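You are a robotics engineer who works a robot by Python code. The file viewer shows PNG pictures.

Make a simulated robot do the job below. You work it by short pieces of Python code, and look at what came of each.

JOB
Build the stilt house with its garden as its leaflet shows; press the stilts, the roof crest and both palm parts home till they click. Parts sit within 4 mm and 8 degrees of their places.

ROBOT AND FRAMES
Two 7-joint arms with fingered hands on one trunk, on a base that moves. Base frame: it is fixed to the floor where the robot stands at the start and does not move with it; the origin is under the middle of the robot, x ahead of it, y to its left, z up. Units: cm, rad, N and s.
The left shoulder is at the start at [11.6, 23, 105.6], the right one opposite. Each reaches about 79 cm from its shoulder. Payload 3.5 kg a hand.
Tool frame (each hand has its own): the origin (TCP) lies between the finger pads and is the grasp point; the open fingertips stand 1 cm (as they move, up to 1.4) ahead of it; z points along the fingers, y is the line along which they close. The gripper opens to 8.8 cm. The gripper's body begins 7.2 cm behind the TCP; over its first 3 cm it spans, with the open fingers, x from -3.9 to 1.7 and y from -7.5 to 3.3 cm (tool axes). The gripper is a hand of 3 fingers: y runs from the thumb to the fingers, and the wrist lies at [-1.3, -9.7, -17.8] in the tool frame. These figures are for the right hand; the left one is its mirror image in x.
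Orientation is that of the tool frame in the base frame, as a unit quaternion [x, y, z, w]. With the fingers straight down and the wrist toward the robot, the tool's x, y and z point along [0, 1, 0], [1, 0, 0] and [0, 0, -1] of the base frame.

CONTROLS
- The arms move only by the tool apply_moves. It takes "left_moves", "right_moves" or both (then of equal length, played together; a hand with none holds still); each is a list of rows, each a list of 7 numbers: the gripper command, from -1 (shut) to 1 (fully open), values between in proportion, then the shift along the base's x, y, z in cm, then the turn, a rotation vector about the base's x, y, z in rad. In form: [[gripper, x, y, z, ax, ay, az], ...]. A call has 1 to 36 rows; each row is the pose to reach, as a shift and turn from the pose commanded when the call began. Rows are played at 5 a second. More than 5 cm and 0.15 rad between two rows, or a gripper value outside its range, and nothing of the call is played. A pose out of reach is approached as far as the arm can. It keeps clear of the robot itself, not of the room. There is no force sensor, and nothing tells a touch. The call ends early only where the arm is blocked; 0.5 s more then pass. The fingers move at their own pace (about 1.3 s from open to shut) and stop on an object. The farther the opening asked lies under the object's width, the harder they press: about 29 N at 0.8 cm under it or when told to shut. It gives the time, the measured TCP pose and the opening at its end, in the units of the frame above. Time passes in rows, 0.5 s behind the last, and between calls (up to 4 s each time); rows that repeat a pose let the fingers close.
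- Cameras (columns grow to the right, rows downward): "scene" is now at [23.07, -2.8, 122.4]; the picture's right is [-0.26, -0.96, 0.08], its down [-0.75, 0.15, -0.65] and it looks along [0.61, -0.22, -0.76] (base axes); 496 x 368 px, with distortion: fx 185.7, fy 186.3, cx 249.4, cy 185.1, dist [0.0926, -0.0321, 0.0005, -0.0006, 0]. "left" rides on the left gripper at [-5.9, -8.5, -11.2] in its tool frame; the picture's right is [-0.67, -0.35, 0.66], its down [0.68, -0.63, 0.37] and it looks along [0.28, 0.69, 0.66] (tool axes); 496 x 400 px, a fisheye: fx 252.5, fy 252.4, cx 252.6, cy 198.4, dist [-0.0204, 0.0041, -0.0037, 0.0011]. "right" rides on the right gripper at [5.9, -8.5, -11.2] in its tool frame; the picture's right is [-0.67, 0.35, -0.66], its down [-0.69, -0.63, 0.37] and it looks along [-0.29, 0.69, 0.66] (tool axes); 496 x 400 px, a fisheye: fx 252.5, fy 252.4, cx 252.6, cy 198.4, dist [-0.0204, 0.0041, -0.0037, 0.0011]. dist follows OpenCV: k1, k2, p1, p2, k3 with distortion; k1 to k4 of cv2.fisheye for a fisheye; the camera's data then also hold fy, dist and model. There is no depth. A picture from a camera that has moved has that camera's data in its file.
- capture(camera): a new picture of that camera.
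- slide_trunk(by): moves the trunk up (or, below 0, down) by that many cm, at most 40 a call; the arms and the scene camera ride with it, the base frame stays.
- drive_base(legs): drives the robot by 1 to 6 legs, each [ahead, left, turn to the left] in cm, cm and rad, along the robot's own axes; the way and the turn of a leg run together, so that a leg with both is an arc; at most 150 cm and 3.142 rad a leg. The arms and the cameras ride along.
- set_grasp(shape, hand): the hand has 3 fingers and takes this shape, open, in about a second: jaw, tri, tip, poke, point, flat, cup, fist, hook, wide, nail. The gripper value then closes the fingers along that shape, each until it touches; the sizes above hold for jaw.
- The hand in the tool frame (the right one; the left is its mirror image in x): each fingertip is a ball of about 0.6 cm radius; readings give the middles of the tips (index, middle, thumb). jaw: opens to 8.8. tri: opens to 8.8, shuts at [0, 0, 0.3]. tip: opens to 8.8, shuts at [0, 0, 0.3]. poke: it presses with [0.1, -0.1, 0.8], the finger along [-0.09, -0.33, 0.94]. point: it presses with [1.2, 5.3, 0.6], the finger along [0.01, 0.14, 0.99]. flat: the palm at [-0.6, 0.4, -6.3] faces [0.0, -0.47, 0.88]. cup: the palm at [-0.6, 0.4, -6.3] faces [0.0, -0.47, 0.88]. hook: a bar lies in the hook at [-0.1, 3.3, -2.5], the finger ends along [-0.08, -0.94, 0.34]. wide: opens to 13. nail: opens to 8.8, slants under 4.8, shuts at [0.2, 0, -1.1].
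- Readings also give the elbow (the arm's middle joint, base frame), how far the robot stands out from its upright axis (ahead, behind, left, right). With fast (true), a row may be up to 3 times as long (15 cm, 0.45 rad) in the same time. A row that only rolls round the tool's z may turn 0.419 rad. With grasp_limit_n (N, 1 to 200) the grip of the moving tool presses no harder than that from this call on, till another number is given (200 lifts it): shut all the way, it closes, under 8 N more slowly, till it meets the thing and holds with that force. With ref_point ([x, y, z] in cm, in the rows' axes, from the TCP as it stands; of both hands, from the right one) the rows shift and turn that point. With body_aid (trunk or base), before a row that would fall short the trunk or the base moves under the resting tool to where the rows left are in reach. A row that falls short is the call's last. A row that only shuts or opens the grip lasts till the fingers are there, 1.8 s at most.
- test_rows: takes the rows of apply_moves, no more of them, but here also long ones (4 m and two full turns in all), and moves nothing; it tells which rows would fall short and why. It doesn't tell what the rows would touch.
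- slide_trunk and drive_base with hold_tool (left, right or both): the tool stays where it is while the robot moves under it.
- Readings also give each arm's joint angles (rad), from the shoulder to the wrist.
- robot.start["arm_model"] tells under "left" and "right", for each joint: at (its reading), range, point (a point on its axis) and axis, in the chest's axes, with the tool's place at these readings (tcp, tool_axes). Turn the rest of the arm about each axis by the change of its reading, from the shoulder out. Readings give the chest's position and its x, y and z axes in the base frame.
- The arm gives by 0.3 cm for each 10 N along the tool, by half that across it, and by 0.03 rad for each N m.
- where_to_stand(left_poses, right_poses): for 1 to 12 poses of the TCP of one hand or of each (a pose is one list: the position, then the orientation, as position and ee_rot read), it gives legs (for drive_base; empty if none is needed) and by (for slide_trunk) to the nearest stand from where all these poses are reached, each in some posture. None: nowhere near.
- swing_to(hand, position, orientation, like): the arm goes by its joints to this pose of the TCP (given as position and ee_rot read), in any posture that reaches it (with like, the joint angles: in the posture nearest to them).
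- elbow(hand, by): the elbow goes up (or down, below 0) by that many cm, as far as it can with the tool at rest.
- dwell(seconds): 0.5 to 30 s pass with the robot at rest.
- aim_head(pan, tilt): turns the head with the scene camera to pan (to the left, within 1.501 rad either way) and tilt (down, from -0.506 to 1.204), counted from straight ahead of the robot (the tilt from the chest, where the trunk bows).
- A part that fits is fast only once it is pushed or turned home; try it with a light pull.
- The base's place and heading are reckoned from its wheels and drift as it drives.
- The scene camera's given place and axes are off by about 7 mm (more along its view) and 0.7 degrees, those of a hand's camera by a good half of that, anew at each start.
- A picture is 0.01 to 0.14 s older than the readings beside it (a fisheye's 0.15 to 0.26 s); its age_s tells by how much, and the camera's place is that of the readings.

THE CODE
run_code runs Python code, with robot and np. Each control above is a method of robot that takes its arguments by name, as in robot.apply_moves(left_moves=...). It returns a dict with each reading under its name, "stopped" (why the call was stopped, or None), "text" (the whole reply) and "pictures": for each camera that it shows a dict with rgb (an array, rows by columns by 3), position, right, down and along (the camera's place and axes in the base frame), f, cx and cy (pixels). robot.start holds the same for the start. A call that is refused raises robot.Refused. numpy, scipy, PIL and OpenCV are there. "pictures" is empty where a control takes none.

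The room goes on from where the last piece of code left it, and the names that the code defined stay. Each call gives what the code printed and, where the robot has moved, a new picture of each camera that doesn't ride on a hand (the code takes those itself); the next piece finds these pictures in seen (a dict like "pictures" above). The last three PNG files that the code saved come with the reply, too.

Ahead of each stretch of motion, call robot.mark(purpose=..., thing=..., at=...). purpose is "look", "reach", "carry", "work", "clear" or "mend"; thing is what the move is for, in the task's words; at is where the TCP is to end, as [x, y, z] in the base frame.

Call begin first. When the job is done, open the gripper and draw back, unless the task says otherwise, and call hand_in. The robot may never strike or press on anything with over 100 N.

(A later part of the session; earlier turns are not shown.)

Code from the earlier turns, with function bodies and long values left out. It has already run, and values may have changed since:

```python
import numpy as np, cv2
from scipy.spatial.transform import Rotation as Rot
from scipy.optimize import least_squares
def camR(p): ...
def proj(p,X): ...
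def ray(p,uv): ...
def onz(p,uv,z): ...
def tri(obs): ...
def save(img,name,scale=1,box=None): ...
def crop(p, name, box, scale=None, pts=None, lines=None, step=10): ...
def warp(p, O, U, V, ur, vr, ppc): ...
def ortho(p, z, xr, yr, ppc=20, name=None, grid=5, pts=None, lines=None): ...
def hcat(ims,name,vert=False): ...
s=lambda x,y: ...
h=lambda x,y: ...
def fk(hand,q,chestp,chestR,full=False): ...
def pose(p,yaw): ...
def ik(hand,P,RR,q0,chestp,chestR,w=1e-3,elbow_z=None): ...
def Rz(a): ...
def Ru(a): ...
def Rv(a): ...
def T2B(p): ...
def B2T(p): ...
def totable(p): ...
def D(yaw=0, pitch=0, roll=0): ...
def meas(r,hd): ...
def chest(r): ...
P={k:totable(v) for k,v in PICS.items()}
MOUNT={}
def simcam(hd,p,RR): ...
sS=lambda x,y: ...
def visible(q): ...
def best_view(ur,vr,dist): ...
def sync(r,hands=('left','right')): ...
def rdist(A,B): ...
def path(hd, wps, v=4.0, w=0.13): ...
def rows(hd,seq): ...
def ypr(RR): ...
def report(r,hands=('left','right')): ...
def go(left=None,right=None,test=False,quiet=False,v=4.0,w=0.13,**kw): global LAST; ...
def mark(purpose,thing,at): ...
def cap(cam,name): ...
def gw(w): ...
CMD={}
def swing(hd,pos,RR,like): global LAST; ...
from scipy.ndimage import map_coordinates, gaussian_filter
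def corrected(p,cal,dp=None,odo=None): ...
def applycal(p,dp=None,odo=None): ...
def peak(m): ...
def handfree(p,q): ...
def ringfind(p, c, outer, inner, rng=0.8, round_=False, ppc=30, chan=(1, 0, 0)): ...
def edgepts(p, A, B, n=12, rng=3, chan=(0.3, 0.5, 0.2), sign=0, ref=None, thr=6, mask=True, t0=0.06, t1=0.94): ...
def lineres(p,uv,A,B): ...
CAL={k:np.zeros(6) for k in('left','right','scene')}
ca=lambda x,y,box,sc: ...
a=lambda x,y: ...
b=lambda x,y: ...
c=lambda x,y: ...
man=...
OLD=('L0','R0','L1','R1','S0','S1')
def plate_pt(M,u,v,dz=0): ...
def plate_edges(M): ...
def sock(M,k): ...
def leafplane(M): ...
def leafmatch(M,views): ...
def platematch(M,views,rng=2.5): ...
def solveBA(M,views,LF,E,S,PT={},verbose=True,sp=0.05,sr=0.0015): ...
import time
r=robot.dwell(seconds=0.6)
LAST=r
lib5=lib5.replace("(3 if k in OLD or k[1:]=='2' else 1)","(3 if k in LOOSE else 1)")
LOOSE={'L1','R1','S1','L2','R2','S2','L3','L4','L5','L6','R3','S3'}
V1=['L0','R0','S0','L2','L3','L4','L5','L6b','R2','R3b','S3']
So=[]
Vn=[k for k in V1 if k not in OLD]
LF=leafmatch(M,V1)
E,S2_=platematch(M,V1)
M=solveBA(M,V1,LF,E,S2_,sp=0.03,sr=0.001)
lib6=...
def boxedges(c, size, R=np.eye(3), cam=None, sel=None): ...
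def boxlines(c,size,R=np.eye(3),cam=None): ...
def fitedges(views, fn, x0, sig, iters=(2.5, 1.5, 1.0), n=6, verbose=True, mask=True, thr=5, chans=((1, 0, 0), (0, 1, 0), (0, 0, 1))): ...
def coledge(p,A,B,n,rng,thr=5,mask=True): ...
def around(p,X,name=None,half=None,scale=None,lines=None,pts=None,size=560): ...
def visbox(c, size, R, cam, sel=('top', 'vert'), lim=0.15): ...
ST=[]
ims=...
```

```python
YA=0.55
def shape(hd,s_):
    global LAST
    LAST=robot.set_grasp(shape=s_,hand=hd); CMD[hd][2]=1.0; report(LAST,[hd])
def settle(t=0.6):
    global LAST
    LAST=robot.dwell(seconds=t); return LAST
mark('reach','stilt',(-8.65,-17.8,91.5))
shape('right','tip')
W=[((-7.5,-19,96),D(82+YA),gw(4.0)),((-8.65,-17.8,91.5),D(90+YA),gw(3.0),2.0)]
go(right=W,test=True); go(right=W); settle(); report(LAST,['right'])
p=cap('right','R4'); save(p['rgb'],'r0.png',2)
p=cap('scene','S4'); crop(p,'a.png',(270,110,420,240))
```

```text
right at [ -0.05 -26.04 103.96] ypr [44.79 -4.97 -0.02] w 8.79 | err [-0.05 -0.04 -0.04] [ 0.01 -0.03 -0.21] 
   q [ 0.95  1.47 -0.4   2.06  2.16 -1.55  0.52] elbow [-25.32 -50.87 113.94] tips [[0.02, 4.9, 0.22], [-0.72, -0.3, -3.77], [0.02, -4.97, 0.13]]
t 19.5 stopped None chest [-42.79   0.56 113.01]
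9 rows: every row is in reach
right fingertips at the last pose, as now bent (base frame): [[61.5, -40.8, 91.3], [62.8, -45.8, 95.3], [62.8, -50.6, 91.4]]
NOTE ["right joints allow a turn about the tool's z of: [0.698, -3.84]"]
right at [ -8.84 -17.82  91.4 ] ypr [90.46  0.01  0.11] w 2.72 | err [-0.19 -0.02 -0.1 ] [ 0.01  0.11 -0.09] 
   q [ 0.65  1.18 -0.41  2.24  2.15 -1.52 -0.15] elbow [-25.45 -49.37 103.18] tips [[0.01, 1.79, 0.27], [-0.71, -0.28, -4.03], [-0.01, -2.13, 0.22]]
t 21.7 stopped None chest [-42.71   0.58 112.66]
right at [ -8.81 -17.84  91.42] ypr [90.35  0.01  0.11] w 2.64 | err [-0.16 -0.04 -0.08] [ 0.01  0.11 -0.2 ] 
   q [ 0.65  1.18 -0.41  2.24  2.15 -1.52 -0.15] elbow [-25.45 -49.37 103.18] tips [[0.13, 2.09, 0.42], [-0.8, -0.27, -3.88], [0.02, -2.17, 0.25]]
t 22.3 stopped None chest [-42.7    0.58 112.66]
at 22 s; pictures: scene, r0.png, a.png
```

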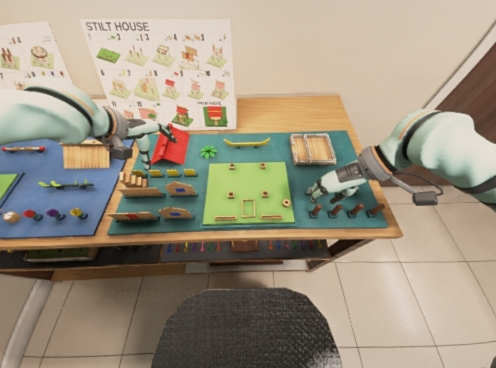

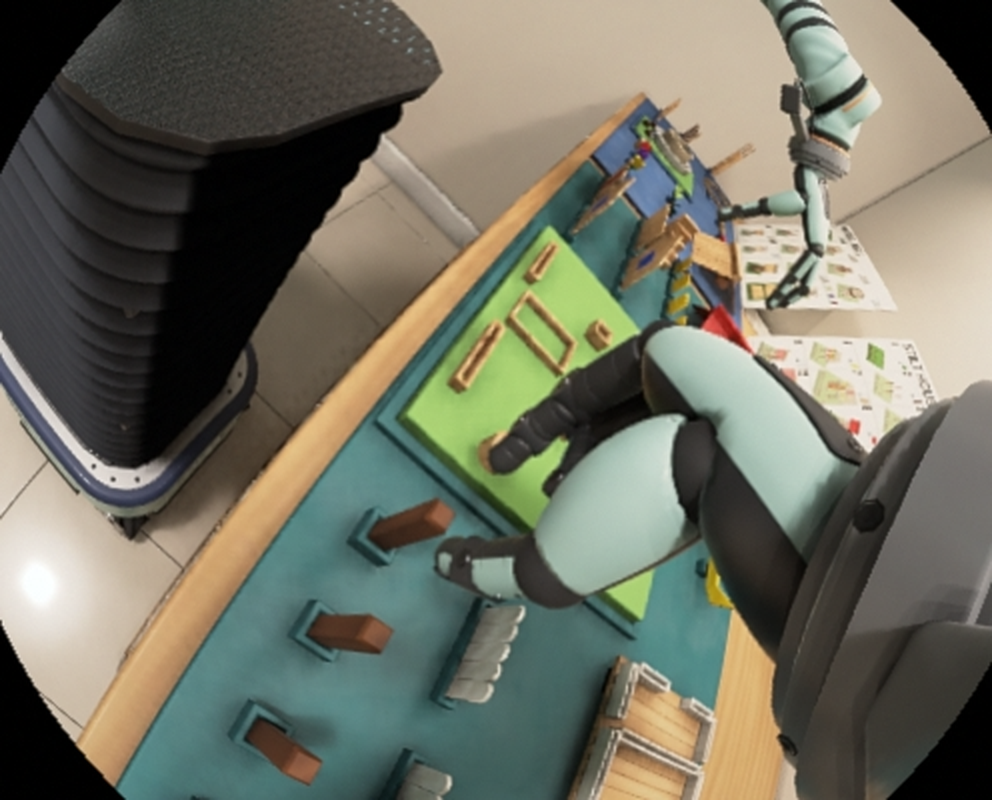

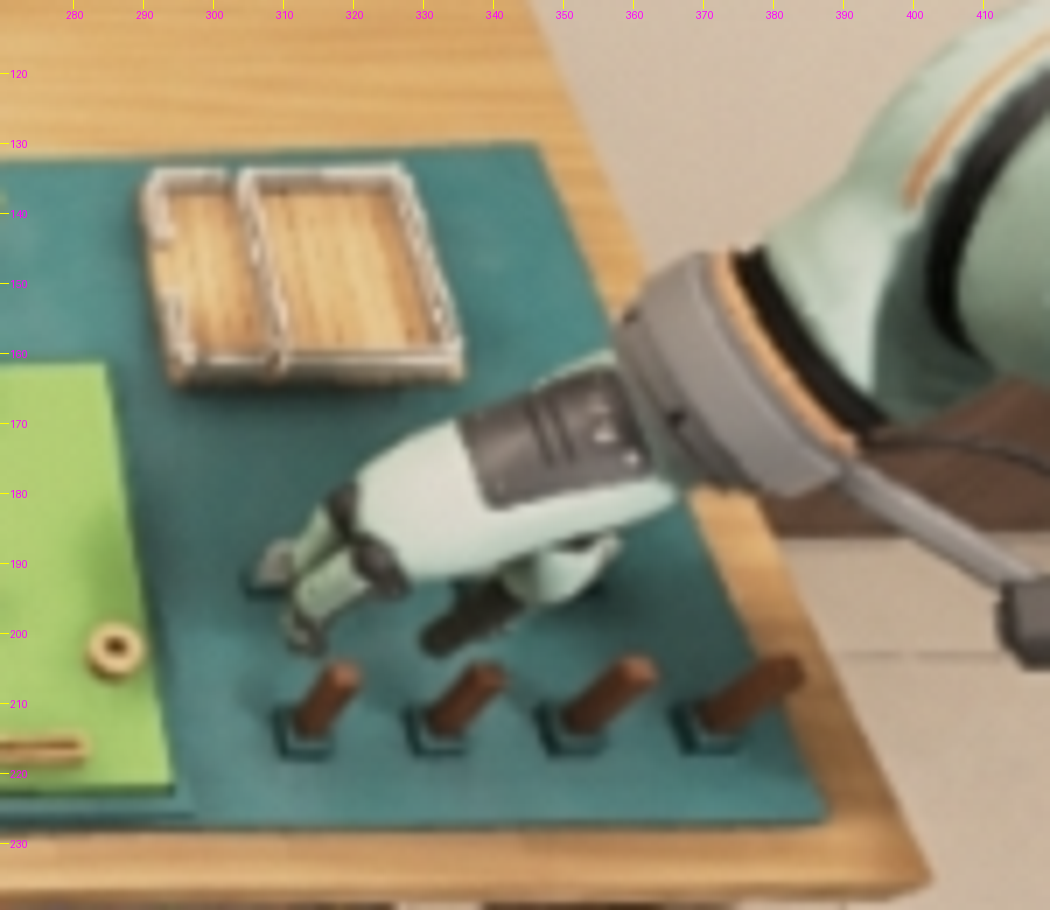

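```python
def circ(c,r,cam=None,n=None):
    if n is None: n=np.asarray(c)-cam['position']
    n=np.asarray(n,float)/np.linalg.norm(n); a=np.cross(n,[0.3,0.9,0.1]); a/=np.linalg.norm(a); b=np.cross(n,a)
    t=np.linspace(0,2*np.pi,17); return np.asarray(c)+r*(np.cos(t)[:,None]*a+np.sin(t)[:,None]*b)
def toolpose(p):
    pos,R=p['raw']; m=MOUNT[p['cam']]; RR=R@m[1].T; return pos-RR@m[0],RR
def tiplines(p,view=None,tips=None):
    pm,Rm=toolpose(p); return [(circ(pm+Rm@np.array(t),0.6,view or p),(0,255,255)) for t in (tips or p['tips'])]
p=P['R4']
ln=sum([boxlines(x[:3],(x[3],x[3],5),Rz(x[4]),p) for x in ST],[])+[np.array(e) for e in plate_edges(M)]
crop(p,'a.png',(130,180,330,400),5,lines=ln+tiplines(p))
p=P['R3b']; crop(p,'b.png',(170,150,340,350),5,lines=tiplines(p))
p=P['L6b']; crop(p,'c.png',(170,150,340,350),5,lines=tiplines(p))
```

```text
at 22 s; pictures: a.png, b.png, c.png
```

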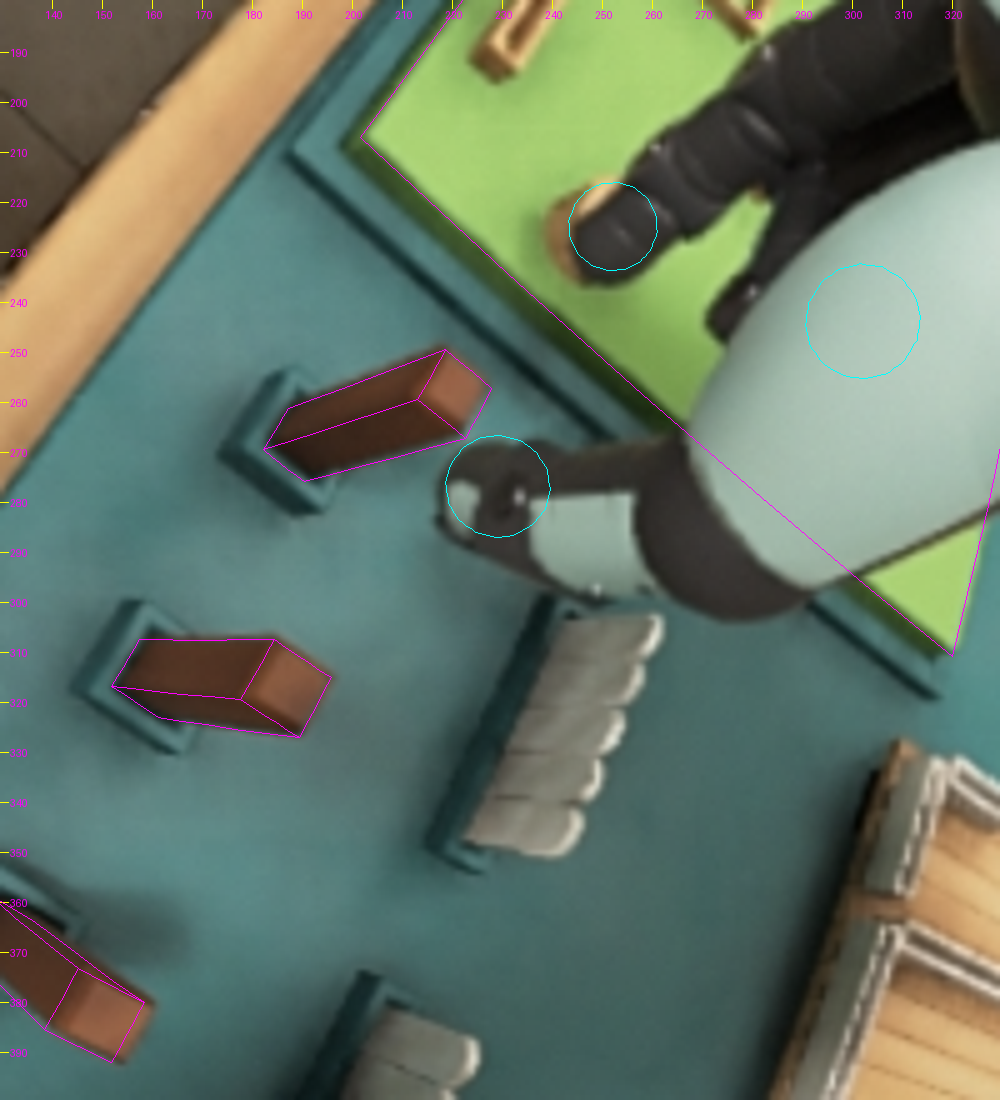

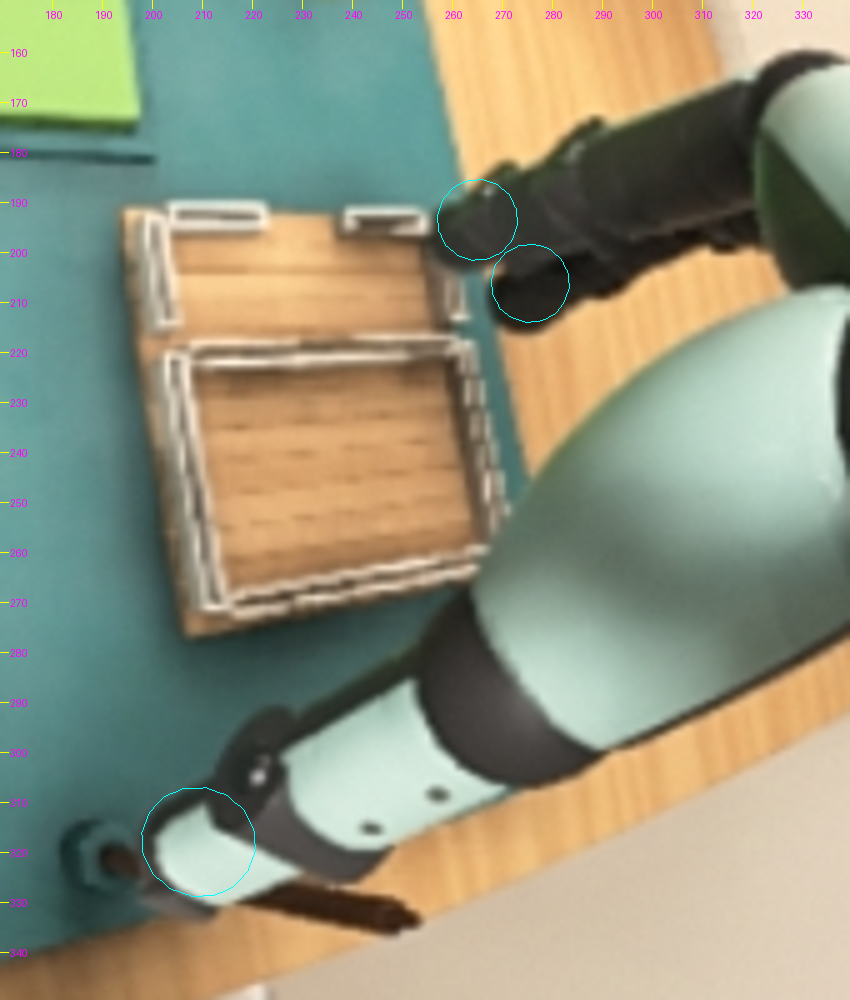

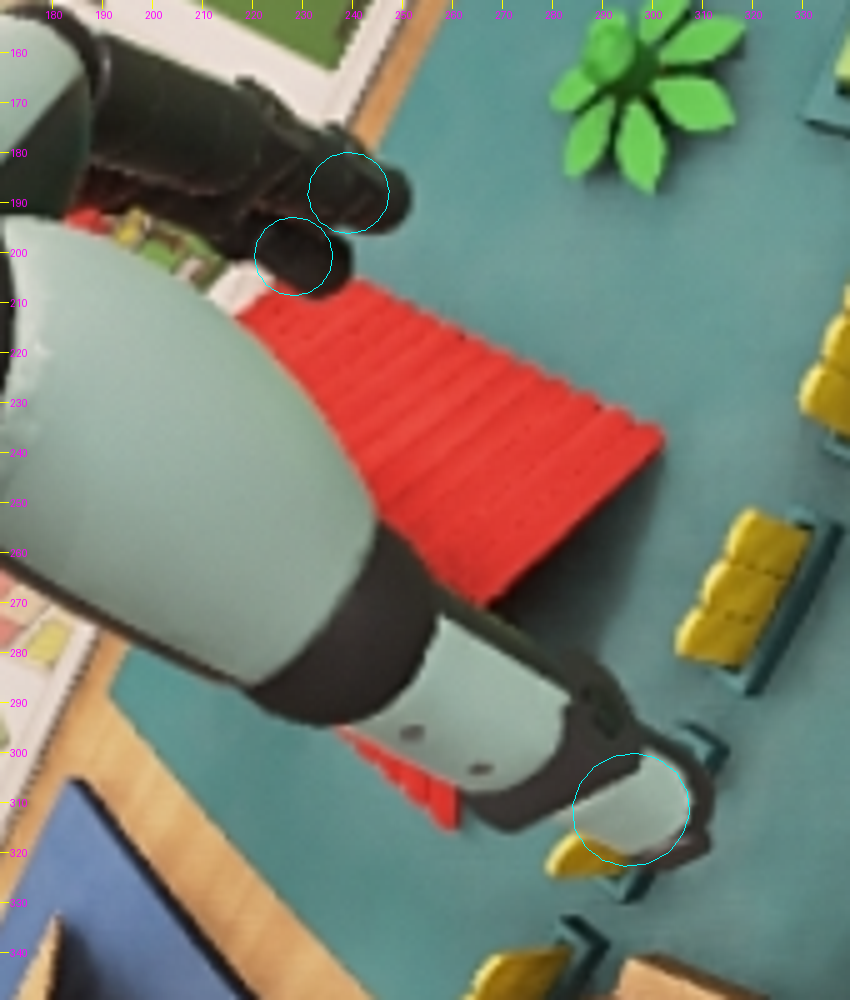

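```python
lib7=r'''
def camray(p,uv): return ray(p,np.asarray(uv,float).reshape(-1,2))@camR(p)
class BA:
    def __init__(s): s.LF=[];s.E={};s.S={};s.OB={};s.OE={};s.views=[]
    def addplate(s,k,rng=2.0,edges=(0,1,2,3),socks=('FL','FR','NL','NR','P'),mask=True):
        if k not in s.views: s.views.append(k)
        E,S=platematch(M,[k],rng)
        s.E[k]=[(i,camray(P[k],uv)) for kk,i,uv in E if i in edges]; s.S[k]=[(n,camray(P[k],uv)[0]) for kk,n,uv in S if n in socks]
    def addobj(s,name,views,rng=1.5,mask=True):
        fn,sig=s.OB[name][:2]
        for k in views:
            if k not in s.views: s.views.append(k)
            o=[]
            for i,e in enumerate(fn(M[name],P[k])):
                if len(e)>2 and not e[2]: continue
                uv=coledge(P[k],e[0],e[1],4,rng,5,mask)
                if len(uv): o.append((i,camray(P[k],uv)))
            s.OE[name,k]=o
    def solve(s,verbose=True,sp=0.03,sr=0.001,show=None):
        views=s.views; keys=['left','right','scene','odo','pl','ps','so','sp','lf']+list(s.OB)+['d'+k for k in views]
        for k in views: M.setdefault('d'+k,np.zeros(6))
        sz=[len(M[k]) for k in keys]; x0=np.concatenate([M[k] for k in keys]); off=dict(zip(keys,np.cumsum([0]+sz)))
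        def un(x): return {k:x[off[k]:off[k]+n] for k,n in zip(keys,sz)}
        def cam(m,k):
            pos,R=P[k]['raw']; c=m[P[k]['cam']]; dp=m['d'+k]
            pos=pos+R@c[:3]+dp[:3]; R=cv2.Rodrigues(dp[3:])[0]@R@cv2.Rodrigues(c[3:])[0]
            if k in OLD: o=m['odo']; A=cv2.Rodrigues(np.array([0,0,o[2]]))[0]; pos=A@pos+[o[0],o[1],0]; R=A@R
            return pos,R
        rob=lambda z:np.sign(z)*np.sqrt(4*np.log1p(z*z/4)+1e-14)
        def lres(c,k,rays,A,B):
            n=np.cross(A-c[0],B-c[0]); return rays@(c[1].T@n)/np.linalg.norm(n)*P[k]['f']
        blocks=[]
        LFv={k:[(j,uv) for j,ob in enumerate(s.LF) for kk,uv in ob if kk==k] for k in views}
        LFv={k:(np.array([a[0] for a in v]),camray(P[k],[a[1] for a in v])) for k,v in LFv.items() if v}
        def flf(m):
            O_,U,V=leafplane(m); N=np.cross(U,V); acc=np.zeros((len(s.LF),3)); ww=np.zeros(len(s.LF)); C={k:cam(m,k) for k in LFv}
            for k,(j,c) in LFv.items():
                d=c@C[k][1].T; t=((O_-C[k][0])@N)/(d@N); w=(P[k]['f']/t)**2*abs(d@N); acc[j]+=(C[k][0]+d*t[:,None])*w[:,None]; ww[j]+=w
            X=acc/np.maximum(ww,1e-9)[:,None]; r=[]
            for k,(j,c) in LFv.items():
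                d=(X[j]-C[k][0])@C[k][1]; r.append(((d/np.linalg.norm(d,axis=1,keepdims=True)-c)*P[k]['f']).ravel())
            return rob(np.concatenate(r)/0.25)
        dep=lambda k:[P[k]['cam'],'d'+k]+(['odo'] if k in OLD else [])
        blocks.append((('lf',''),flf,set(['lf']+sum([dep(k) for k in LFv],[]))))
        for k in views:
            if s.E.get(k) or s.S.get(k):
                def fp(m,k=k):
                    c=cam(m,k); ed=plate_edges(m); r=[lres(c,k,rays,*ed[i])/0.5 for i,rays in s.E[k]]
                    for n,cr in s.S[k]:
                        d=(sock(m,n)-c[0])@c[1]; r.append((d/np.linalg.norm(d)-cr)*P[k]['f']/0.3)
                    return rob(np.concatenate(r))
                blocks.append((('pl',k),fp,set(['pl','ps','so','sp']+dep(k))))
            sg=np.array([sp]*3+[sr]*3)*(4 if k in LOOSE else 1)
            blocks.append((('prior',k),lambda m,k=k,sg=sg:m['d'+k]/sg,{'d'+k}))
        for (name,k),o in s.OE.items():
            if not o: continue
            def fo(m,name=name,k=k,o=o):
                c=cam(m,k); ed=s.OB[name][0](m[name],P[k]); return rob(np.concatenate([lres(c,k,rays,*ed[i][:2]) for i,rays in o])/0.55)
            blocks.append(((name,k),fo,set([name]+dep(k))))
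        for name,(fn,sig,xp) in s.OB.items(): blocks.append((('prior',name),lambda m,name=name,sig=sig,xp=xp:(m[name]-xp)/sig,{name}))
        for c,a,b in(('left',.35,.007),('right',.35,.007),('scene',.7,.012)): blocks.append((('prior',c),lambda m,c=c,a=a,b=b:m[c]/np.array([a]*3+[b]*3),{c}))
        blocks.append((('prior','ps'),lambda m:(m['ps']-[20,24])/0.04,{'ps'}))
        x=x0.copy()
        for it in range(6):
            m=un(x); r0=[b[1](m) for b in blocks]; ro=np.cumsum([0]+[len(r) for r in r0]); J=np.zeros((ro[-1],len(x)))
            for bi,(nm,fn,dp) in enumerate(blocks):
                for key in dp:
                    for j in range(off[key],off[key]+len(m[key])):
                        xx=x.copy(); xx[j]+=1e-5; J[ro[bi]:ro[bi+1],j]=(fn(un(xx))-r0[bi])/1e-5
            r=np.concatenate(r0); H=J.T@J+1e-3*np.eye(len(x)); dx=-np.linalg.solve(H,J.T@r)
            for al in(1,.5,.25,.1,0):
                if sum((b[1](un(x+al*dx))**2).sum() for b in blocks)<=r@r: break
            x=x+al*dx
            if abs(al*dx).max()<2e-3: break
        M.update({k:v.copy() for k,v in un(x).items()}); sd=un(np.sqrt(np.diag(np.linalg.inv(H))))
        for c in CAL: CAL[c]=M[c]
        for k in P: applycal(P[k],M.get('d'+k),M['odo'] if k in OLD else None)
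        if verbose:
            for k in ['left','right','scene','pl','so','sp']+list(s.OB): print(k,np.round(M[k],4).tolist(),'+-',np.round(sd[k],3).tolist())
            for k in (show or views): print(k,M['d'+k][:3],M['d'+k][3:]*1000,{b[0][0]:round(float(np.sqrt(np.mean(rr**2))),1) for b,rr in zip(blocks,r0) if b[0][1]==k})
            print('cost',r@r,len(r))
'''
exec(lib7); open('lib7.py','w').write(lib7)
ba=BA(); ba.LF=LF
for k in V1: ba.addplate(k)
ba.addplate('R4',edges=(1,2),socks=())
def stilts_fn(x,c):
    return sum([visbox([x[2*i],x[2*i+1],x[8]],(x[9],x[9],4.0),Rz(x[10]),c) for i in range(4)],[])
M['stilts']=np.array(sum([list(x[:2]) for x in ST],[])+[88.35,0.93,0.01])
ba.OB['stilts']=(stilts_fn,np.array([.5]*9+[.1,.02]),M['stilts'].copy())
def thumbmask(p,q):
    return handfree(p,q) and np.linalg.norm(q-np.array([229,278]))>14
t0=time.time()
for it in range(2):
    ba.addobj('stilts',['R0','R2','R3b'],1.5); ba.addobj('stilts',['R4'],2.0-0.5*it,mask=lambda p,q:np.linalg.norm(q-np.array([229,278]))>14)
    ba.solve(verbose=it==1)
print(time.time()-t0)
p=P['R4']; x=M['stilts']
ln=sum([boxlines([x[2*i],x[2*i+1],x[8]],(x[9],x[9],5),Rz(x[10]),p) for i in range(4)],[])+[np.array(e) for e in plate_edges(M)]
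crop(p,'a.png',(110,180,330,400),5,lines=ln+tiplines(p))
```

```text
left [0.091, 0.1865, -0.1899, -0.0044, 0.0024, 0.0063] +- [0.13, 0.093, 0.144, 0.002, 0.001, 0.001]
right [0.0056, -0.1988, -0.2431, -0.0027, -0.0067, 0.0038] +- [0.136, 0.085, 0.137, 0.001, 0.001, 0.001]
scene [0.8431, -0.1945, 0.7555, 0.002, 0.0028, 0.0112] +- [0.155, 0.18, 0.195, 0.003, 0.002, 0.002]
pl [-1.106, -0.2261, 0.0084, 83.7486] +- [0.045, 0.05, 0.002, 0.195]
so [8.0304, -1.9854, 4.8011, 1.2552] +- [0.025, 0.022, 0.015, 0.026]
sp [-5.0149, -10.3061, 1.4537] +- [0.031, 0.03, 0.052]
stilts [-8.6892, -17.8186, -8.6858, -22.7806, -8.6517, -27.7323, -8.5593, -32.8822, 88.2546, 0.9468, 0.0044] +- [0.045, 0.055, 0.047, 0.05, 0.051, 0.049, 0.06, 0.056, 0.197, 0.008, 0.011]
L0 [-0.   -0.    0.01] [ 0.05 -0.28 -0.52] {'pl': 0.3, 'prior': 0.3}
R0 [ 0.    0.   -0.01] [0.09 0.63 0.5 ] {'pl': 0.6, 'prior': 0.4, 'stilts': 0.5}
S0 [-0. -0. -0.] [ 0.09 -0.01 -0.07] {'pl': 0.5, 'prior': 0.1}
L2 [ 0.05 -0.06  0.01] [-1.86  1.12 -1.23] {'pl': 0.3, 'prior': 0.4}
L3 [ 0.05  0.1  -0.13] [-1.02  1.63 -0.33] {'prior': 0.6}
L4 [ 0.01 -0.01  0.05] [0.41 1.93 0.99] {'prior': 0.3}
L5 [ 0.18 -0.    0.04] [ 4.07 -6.44  8.92] {'pl': 0.2, 'prior': 1.4}
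L6b [-0.01  0.01 -0.  ] [0.03 0.71 0.01] {'pl': 0.2, 'prior': 0.4}
R2 [-0.03 -0.09  0.05] [-0.46 -2.29  0.81] {'pl': 0.2, 'prior': 0.5, 'stilts': 0.6}
R3b [ 0.01 -0.    0.01] [ 0.13 -0.44 -0.04] {'pl': 0.3, 'prior': 0.3, 'stilts': 0.8}
S3 [0.02 0.   0.01] [-0.81 -0.57  0.13] {'pl': 0.3, 'prior': 0.1}
R4 [-0.01 -0.   -0.01] [-0.05  0.36 -0.52] {'pl': 0.4, 'prior': 0.3, 'stilts': 0.6}
cost 208.19126457093031 1274
4.504084825515747
at 22 s; pictures: a.png
```

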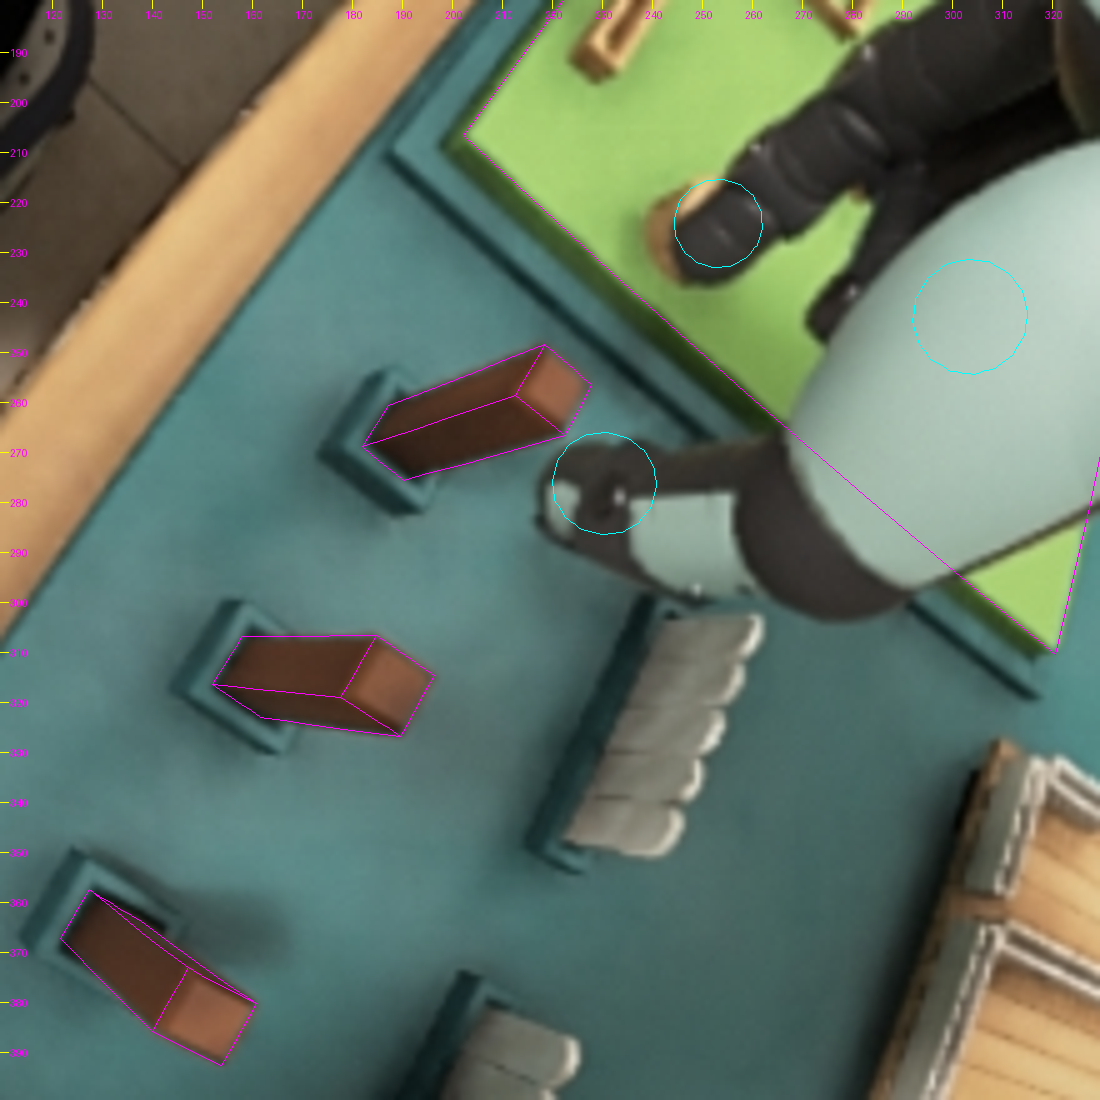

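```python
lib7=lib7.replace("        x=x0.copy()\n","        blocks.append((('prior','z'),lambda m:(m['pl'][3:]-83.92)/0.03,{'pl'}))\n        x=x0.copy()\n"); exec(lib7); open('lib7.py','w').write(lib7)
b2=BA(); b2.__dict__.update(ba.__dict__); ba=b2; ba.solve(show=['R4'])
def err(hd): return meas(LAST,hd)[0]-CMD[hd][0]
x=M['stilts']; G=np.array([x[0],x[1],x[8]-0.9])
e=err('right')
mark('reach','stilt',G)
go(right=[(G-e+[0,0,1.5],None,gw(2.6),2.5),(G-e,None,None,1.5)])
mark('work','stilt',G)
go(right=[(None,None,-1)],grasp_limit_n=20); settle(); report(LAST,['right'])
p=cap('right','R5'); x=M['stilts']
crop(p,'a.png',(150,180,330,340),6,lines=boxlines([x[0],x[1],x[8]],(x[9],x[9],5),Rz(x[10]),p)+tiplines(p))
```

```text
left [-0.0082, 0.1259, -0.3043, -0.0045, 0.0022, 0.0061] +- [0.062, 0.061, 0.059, 0.002, 0.001, 0.001]
right [0.1121, -0.2496, -0.3508, -0.0024, -0.0067, 0.0036] +- [0.059, 0.062, 0.059, 0.001, 0.001, 0.001]
scene [0.8621, -0.287, 0.6291, 0.0021, 0.0028, 0.011] +- [0.153, 0.145, 0.129, 0.003, 0.002, 0.002]
pl [-1.1074, -0.2265, 0.0087, 83.9161] +- [0.045, 0.05, 0.001, 0.03]
so [8.0292, -1.9852, 4.8005, 1.2549] +- [0.025, 0.022, 0.015, 0.026]
sp [-5.0141, -10.305, 1.4528] +- [0.031, 0.03, 0.052]
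stilts [-8.6838, -17.8183, -8.679, -22.7803, -8.6435, -27.7319, -8.5489, -32.881, 88.4159, 0.9468, 0.0045] +- [0.044, 0.055, 0.046, 0.05, 0.05, 0.049, 0.058, 0.056, 0.063, 0.008, 0.011]
R4 [-0.01 -0.   -0.01] [-0.01  0.34 -0.51] {'pl': 0.4, 'prior': 0.3, 'stilts': 0.6}
cost 208.93509980560293 1275
NOTE ["right joints allow a turn about the tool's z of: [0.873, -4.014]"]
right at [ -8.64 -17.82  87.63] ypr [90.35  0.01  0.23] w 2.42 | err [-0.12 -0.04  0.03] [ 0.01  0.23 -0.2 ] 
   q [ 0.58  1.13 -0.45  2.21  2.05 -1.49 -0.22] elbow [-25.97 -48.83 100.55] tips [[0.18, 1.92, 0.39], [-0.8, -0.27, -3.88], [-0.1, -1.96, 0.35]]
t 23.0 stopped None chest [-42.71   0.58 112.66]
NOTE ["right joints allow a turn about the tool's z of: [0.873, -4.014]"]
right at [ -8.65 -17.79  87.65] ypr [90.35  0.01  0.11] w 0.33 | err [-0.13 -0.01  0.05] [ 0.01  0.11 -0.2 ] 
   q [ 0.58  1.13 -0.45  2.21  2.05 -1.49 -0.22] elbow [-25.97 -48.83 100.55] tips [[0.13, 0.73, 0.28], [-0.7, -0.25, -4.39], [0.03, -0.87, 0.16]]
t 24.5 stopped None chest [-42.7    0.6  112.66]
right at [ -8.65 -17.79  87.65] ypr [90.35  0.01  0.11] w 0.33 | err [-0.13 -0.01  0.05] [ 0.01  0.11 -0.2 ] 
   q [ 0.58  1.13 -0.45  2.21  2.05 -1.49 -0.22] elbow [-25.97 -48.83 100.55] tips [[0.13, 0.73, 0.28], [-0.7, -0.35, -4.7], [0.03, -0.87, 0.16]]
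t 25.1 stopped None chest [-42.69   0.6  112.66]
at 25 s; pictures: scene, a.png
```

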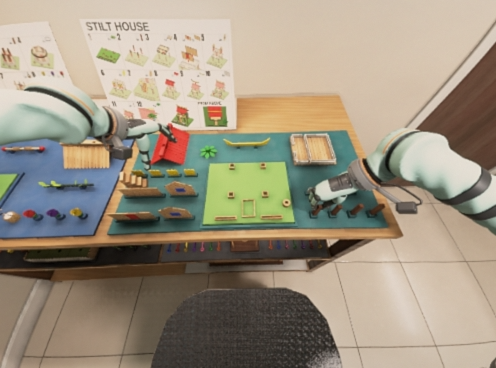

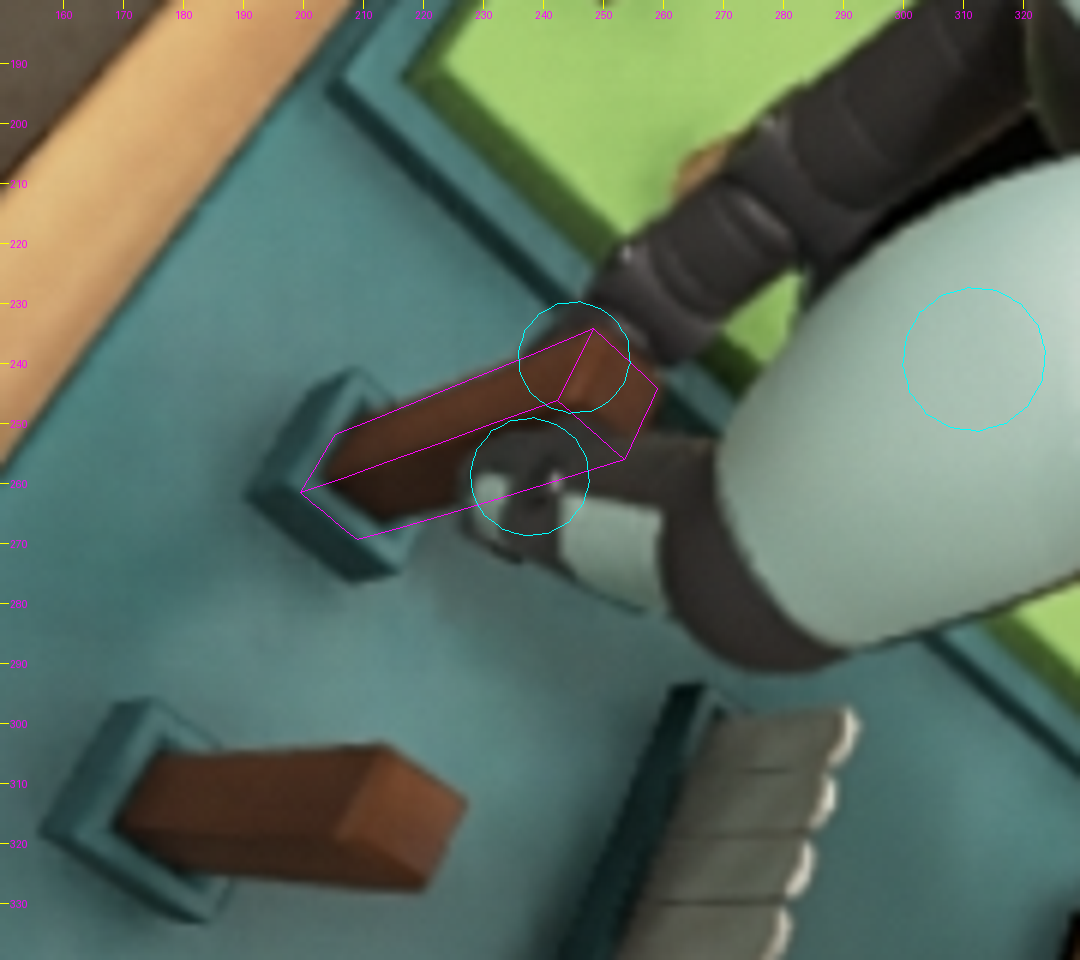

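```python
T=sock(M,'FL'); T[2]=91.3
mark('carry','stilt',T)
p0=CMD['right'][0]
W=[(p0+[0,0,2.2],None,None,1.2),(p0+[1.2,1.5,4.8],None,None,3),(T+[-1,-1.5,1.5],None,None,4),(T,None,None,1.5)]
go(right=W); settle(); report(LAST)
p=cap('right','R6'); q=cap('left','L7')
def socklines(k,cam):
    c=sock(M,k); R=Rz(M['pl'][2]); return [(l,(0,255,255)) for l in boxlines(c,(1.6,1.6,1.25),R,cam)]
pm,Rm=toolpose(p)
ims=[around(v,[T-[0,0,7],T+[0,0,1]],lines=socklines('FL',v)+boxlines(pm+[-0.03,-0.03,0.77],(.95,.95,5.8),Rz(0.005),v),size=750) for v in(p,q)]
hcat(ims,'a.png'); save(q['rgb'],'l0.png',2)
```

```text
NOTE ["right joints allow a turn about the tool's z of: [2.269, -1.047]"]
right at [ 6.91  4.66 91.37] ypr [90.35  0.01  0.11] w 0.33 | err [0.03 0.02 0.07] [ 0.01  0.11 -0.2 ] 
   q [ 1.28  0.43 -0.79  1.4   1.89 -1.56 -0.11] elbow [ -8.95 -27.2  102.25] tips [[0.13, 0.73, 0.28], [-0.75, -0.2, -5.0], [0.1, -0.84, 0.19]]
t 28.6 stopped None chest [-42.65   0.58 112.63]
left at [ 3.98 21.91 94.4 ] ypr [-24.92   0.16   0.03] w 8.76 | err [-0.22  0.41 -0.1 ] [-0.04 -0.16  0.08] 
   q [ 1.61  1.48 -1.51  2.18  1.41 -0.94  1.09] elbow [-21.47  49.44 119.86] tips [[-0.49, 4.91, 0.15], [0.91, 5.04, 0.31], [-0.06, -5.01, 0.04]]
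right at [ 6.9   4.66 91.37] ypr [90.35  0.01  0.11] w 0.33 | err [0.02 0.02 0.07] [ 0.01  0.11 -0.2 ] 
   q [ 1.28  0.43 -0.79  1.4   1.89 -1.56 -0.11] elbow [ -8.95 -27.2  102.25] tips [[0.13, 0.73, 0.28], [-0.75, -0.2, -5.0], [0.1, -0.84, 0.19]]
t 29.2 stopped None chest [-42.65   0.57 112.63]
at 29 s; pictures: scene, a.png, l0.png
```

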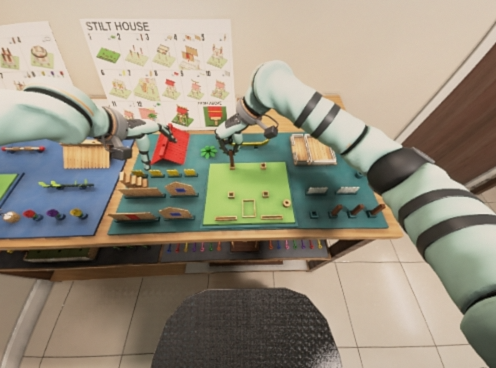

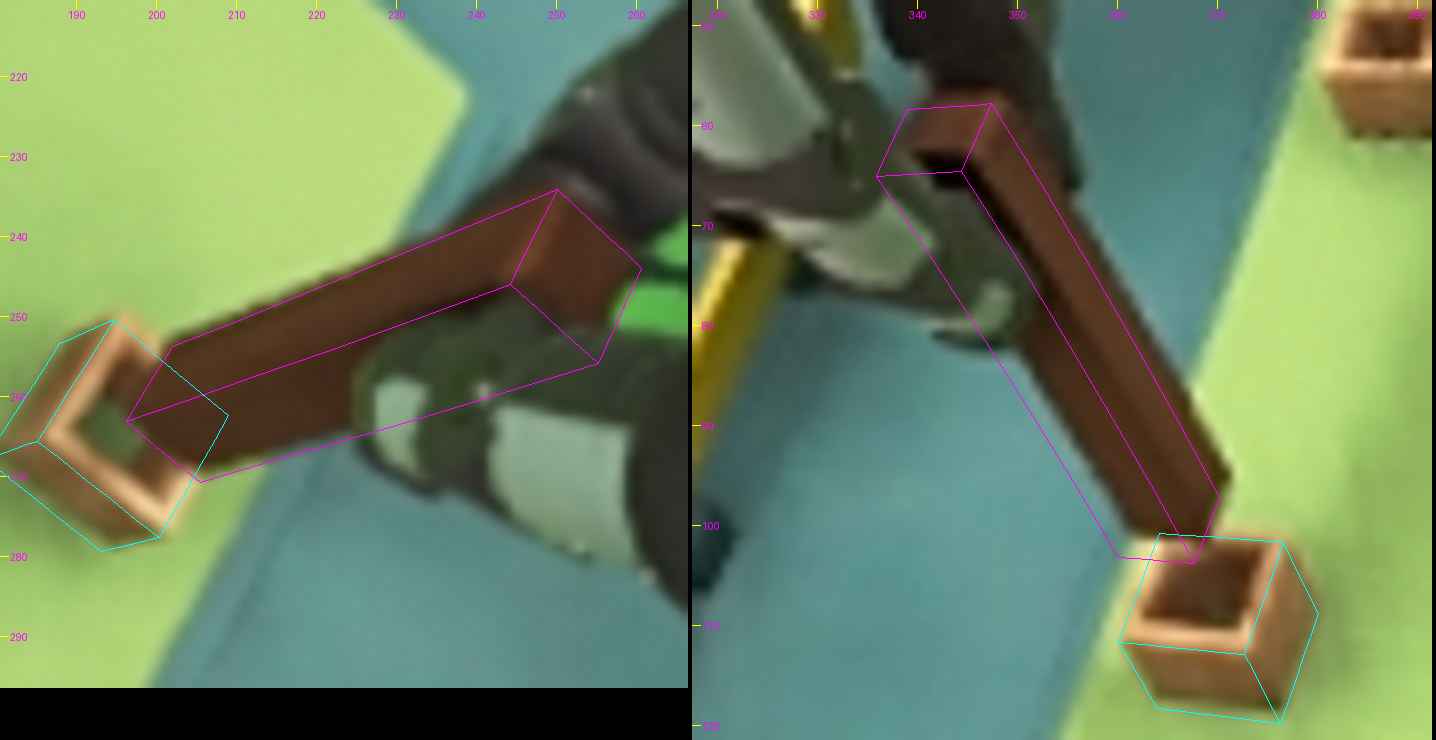

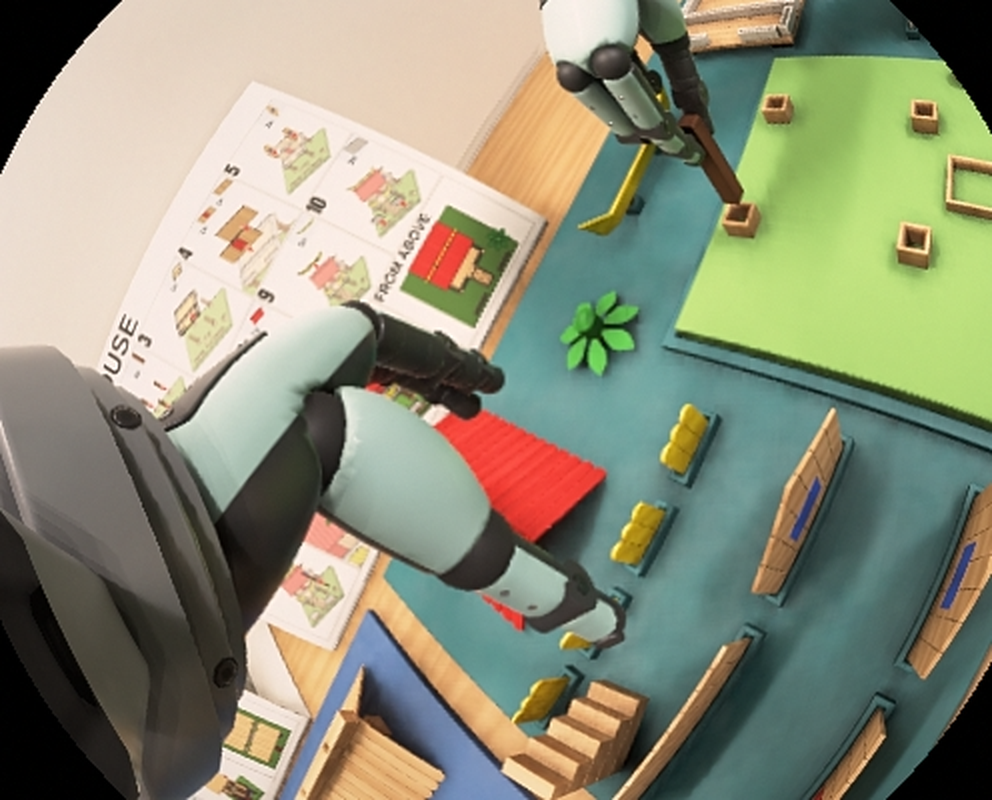

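```python
lib8=r'''
def rimedges(c,outer,inner,hgt,R,cam):
    e=visbox(c,(outer[0],outer[1],hgt),R,cam,('top','vert','bot'),0.2)
    for i,(A,B,k,v) in enumerate(boxedges(c,(outer[0],outer[1],hgt),R,cam,('top','vert','bot'))):
        if k=='bot': e[i]=(A,B,False)
    return e+[(A,B,True) for A,B,k,v in boxedges(c,(inner[0],inner[1],hgt),R,cam,('top',))]
def socks_fn(x,cam,which=('FL','FR','NL','NR'),m=None):
    m=m or M; R=Rz(m['pl'][2]); return sum([rimedges(sock(m,k),(x[0],x[0]),(x[1],x[1]),m['so'][3],R,cam) for k in which],[])
def register(k,edges,sp=0.12,sr=0.003,iters=(2.5,1.5),verbose=True,mask=True):
    # edges(cam) -> list of (A,B,use)
    p=P[k]; dp=np.zeros(6); sg=np.array([sp]*3+[sr]*3); applycal(p)
    for rng in iters:
        obs=[]
        for e in edges(p):
            if len(e)>2 and not e[2]: continue
            uv=coledge(p,e[0],e[1],6,rng,6,mask)
            if len(uv): obs.append((np.asarray(e[0]),np.asarray(e[1]),camray(p,uv)))
        A=np.concatenate([np.repeat([o[0]],len(o[2]),0) for o in obs]);B=np.concatenate([np.repeat([o[1]],len(o[2]),0) for o in obs]);C=np.concatenate([o[2] for o in obs])
        def res(d):
            c=corrected(p,CAL[p['cam']],d); n=np.cross(A-c['position'],B-c['position']); n/=np.linalg.norm(n,axis=1,keepdims=True)
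            return ((C@camR(c).T)*n).sum(1)*p['f']
        def f(d):
            z=res(d)/0.5; return np.concatenate([np.sign(z)*np.sqrt(np.log1p(z*z)+1e-14),d/sg])
        dp=least_squares(f,dp,x_scale=sg).x; applycal(p,dp)
    M['d'+k]=dp
    if verbose: print('reg',k,dp[:3],dp[3:]*1000,len(C),'med %.2f'%np.median(abs(res(dp))))
def eul(x): return Rot.from_euler('ZYX',[x[0],x[1],x[2]],degrees=True).as_matrix()
'''
exec(lib8); open('lib8.py','w').write(lib8)
M['sz']=fitedges(['L6b','R3b'],socks_fn,[1.65,1.1],[.2,.2],iters=(1.5,1.0))
FREE=['FL','FR','NL','NR']
def static(cam): return [(A,B,True) for A,B in plate_edges(M)]+socks_fn(M['sz'],cam,FREE)
for k in('R6','L7','L6b'): register(k,static)
def stilt_fn(x,cam):
    # x: foot centre, yaw, tilts (deg), width, length
    R=eul(x[3:6]); return visbox(x[:3]+R[:,2]*x[7],(x[6],x[6],x[7]),R,cam,('top','vert','bot'))
pm,Rm=toolpose(P['R6'])
xs=fitedges(['R6','L7'],stilt_fn,list(pm+[-0.03,-0.03,0.77-5.75])+[0.3,0,0,0.97,5.75],[.2,.2,.3,5,3,3,.05,.3],mask=False)
print('foot - socket',xs[:3]-sock(M,'FL'))
def showstilt(xs,views,k,name='a.png'):
    R=eul(xs[3:6]); c=xs[:3]+R[:,2]*xs[7]
    hcat([around(P[v],[xs[:3]-[0,0,1.5],c],lines=[(np.array(e[:2]),(0,255,255)) for e in static(P[v]) if e[2]]+boxlines(c,(xs[6],xs[6],xs[7]),R,P[v]),size=750) for v in views],name)
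showstilt(xs,['R6','L7'],'FL')
```

```text
[1.687, 1.174] +- [0.01, 0.02] {'L6b': (124, 0.16), 'R3b': (76, 0.26)}
reg R6 [-0.02 -0.1  -0.04] [-0.27  0.43  1.23] 227 med 0.23
reg L7 [ 0.04  0.07 -0.  ] [0.34 0.69 0.35] 154 med 0.14
reg L6b [0.   0.02 0.01] [-0.19  1.36  0.09] 154 med 0.15
[6.737, 4.46, 86.341, 1.885, 0.346, -1.178, 0.946, 5.697] +- [0.01, 0.01, 0.03, 0.79, 0.17, 0.19, 0.01, 0.03] {'R6': (49, 0.16), 'L7': (47, 0.13)}
foot - socket [-0.14 -0.18  1.17]
at 29 s; pictures: a.png
```

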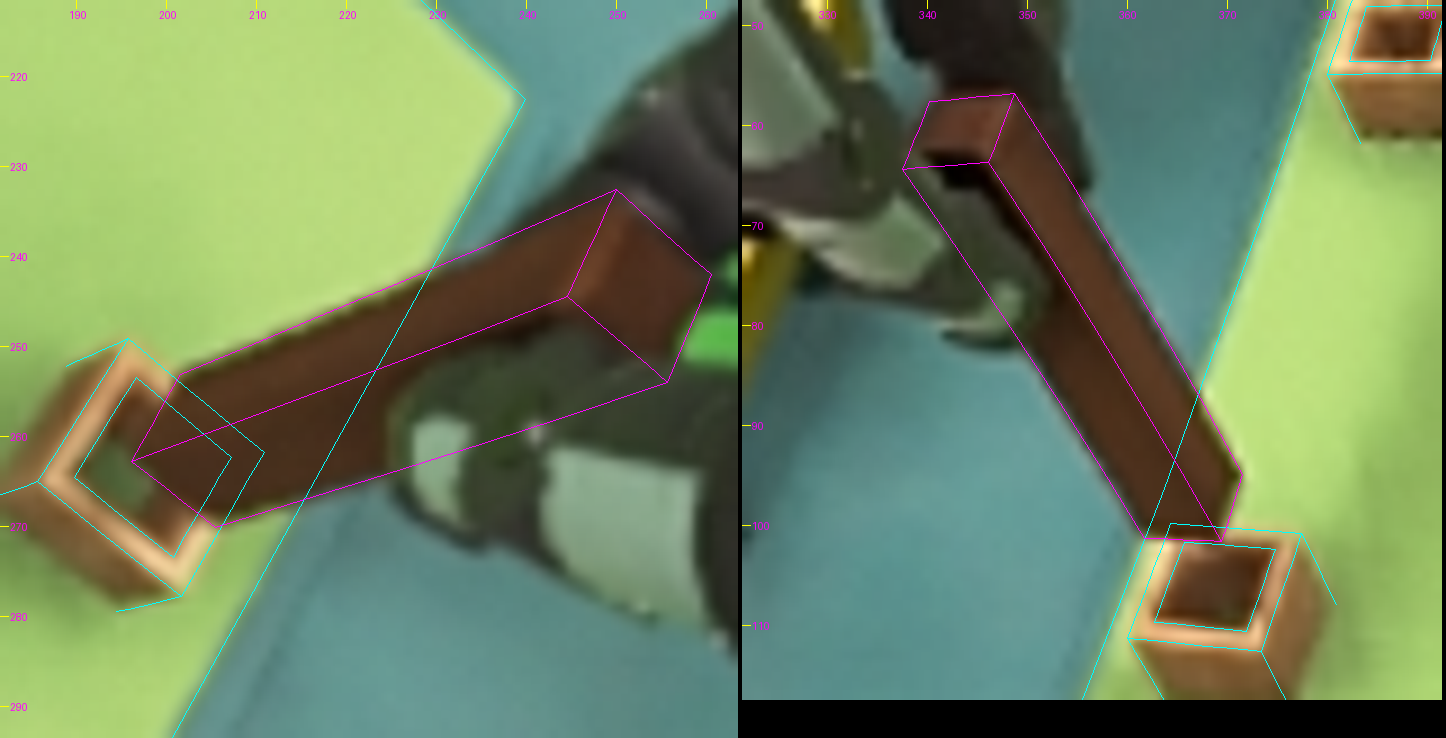

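```python
def aim(hd,Xo,Ro,Xt,Rt,cmd=None):
    pc,Rc=(cmd or CMD[hd])[:2]; dR=Rt@Ro.T; return np.asarray(Xt)+dR@(pc-np.asarray(Xo)),dR@Rc
RP=Rz(M['pl'][2])
pT,RT_=aim('right',xs[:3],eul(xs[3:6]),sock(M,'FL'),RP)
mark('carry','stilt',pT-[0,0,0.6])
go(right=[(pT+[0,0,0.7],RT_,None,0.5,2),(pT-[0,0,0.6],None,None,0.4)]); settle(); report(LAST,['right'])
cap('right','R7'); cap('left','L8')
def stiltmeasure(views,k,guess,sig=[.15,.15,.3,3,2,2,.01,.02],show=True):
    for v in views: register(v,static,verbose=False)
    xs=fitedges(views,lambda x,c:[(A,B,u and not(abs(A[2]-B[2])<1 and A[2]<85.3)) for A,B,u in stilt_fn(x,c)],guess,sig,mask=False)
    print('foot - socket',xs[:3]-sock(M,k),'top z %.2f'%(xs[2]+xs[7]))
    if show: showstilt(xs,views,k)
    return xs
xs=stiltmeasure(['R7','L8'],'FL',list(sock(M,'FL')-[0,0,0.6])+[0.5,0,0,0.95,5.7])
```

```text
NOTE ["right joints allow a turn about the tool's z of: [2.094, -1.047]"]
right at [ 7.12  4.77 89.5 ] ypr [89.21  1.13 -0.29] w 0.33 | err [ 0.13  0.04 -0.03] [-0.05  0.03  0.04] 
   q [ 1.23  0.42 -0.78  1.4   1.83 -1.51 -0.13] elbow [ -9.55 -27.35 101.06] tips [[0.13, 0.73, 0.28], [-0.75, -0.2, -5.0], [0.1, -0.84, 0.19]]
t 30.9 stopped None chest [-42.66   0.56 112.63]
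right at [ 7.12  4.77 89.5 ] ypr [89.21  1.13 -0.29] w 0.33 | err [ 0.13  0.04 -0.03] [-0.05  0.03  0.04] 
   q [ 1.23  0.42 -0.78  1.4   1.83 -1.51 -0.13] elbow [ -9.55 -27.35 101.06] tips [[0.13, 0.73, 0.28], [-0.75, -0.2, -5.0], [0.1, -0.84, 0.19]]
t 31.5 stopped None chest [-42.66   0.56 112.63]
[6.981, 4.506, 84.643, 0.826, 0.218, -1.279, 0.953, 5.7] +- [0.01, 0.02, 0.03, 0.83, 0.22, 0.27, 0.01, 0.02] {'R7': (39, 0.33), 'L8': (37, 0.17)}
foot - socket [ 0.1  -0.14 -0.53] top z 90.34
at 31 s; pictures: scene, a.png
```

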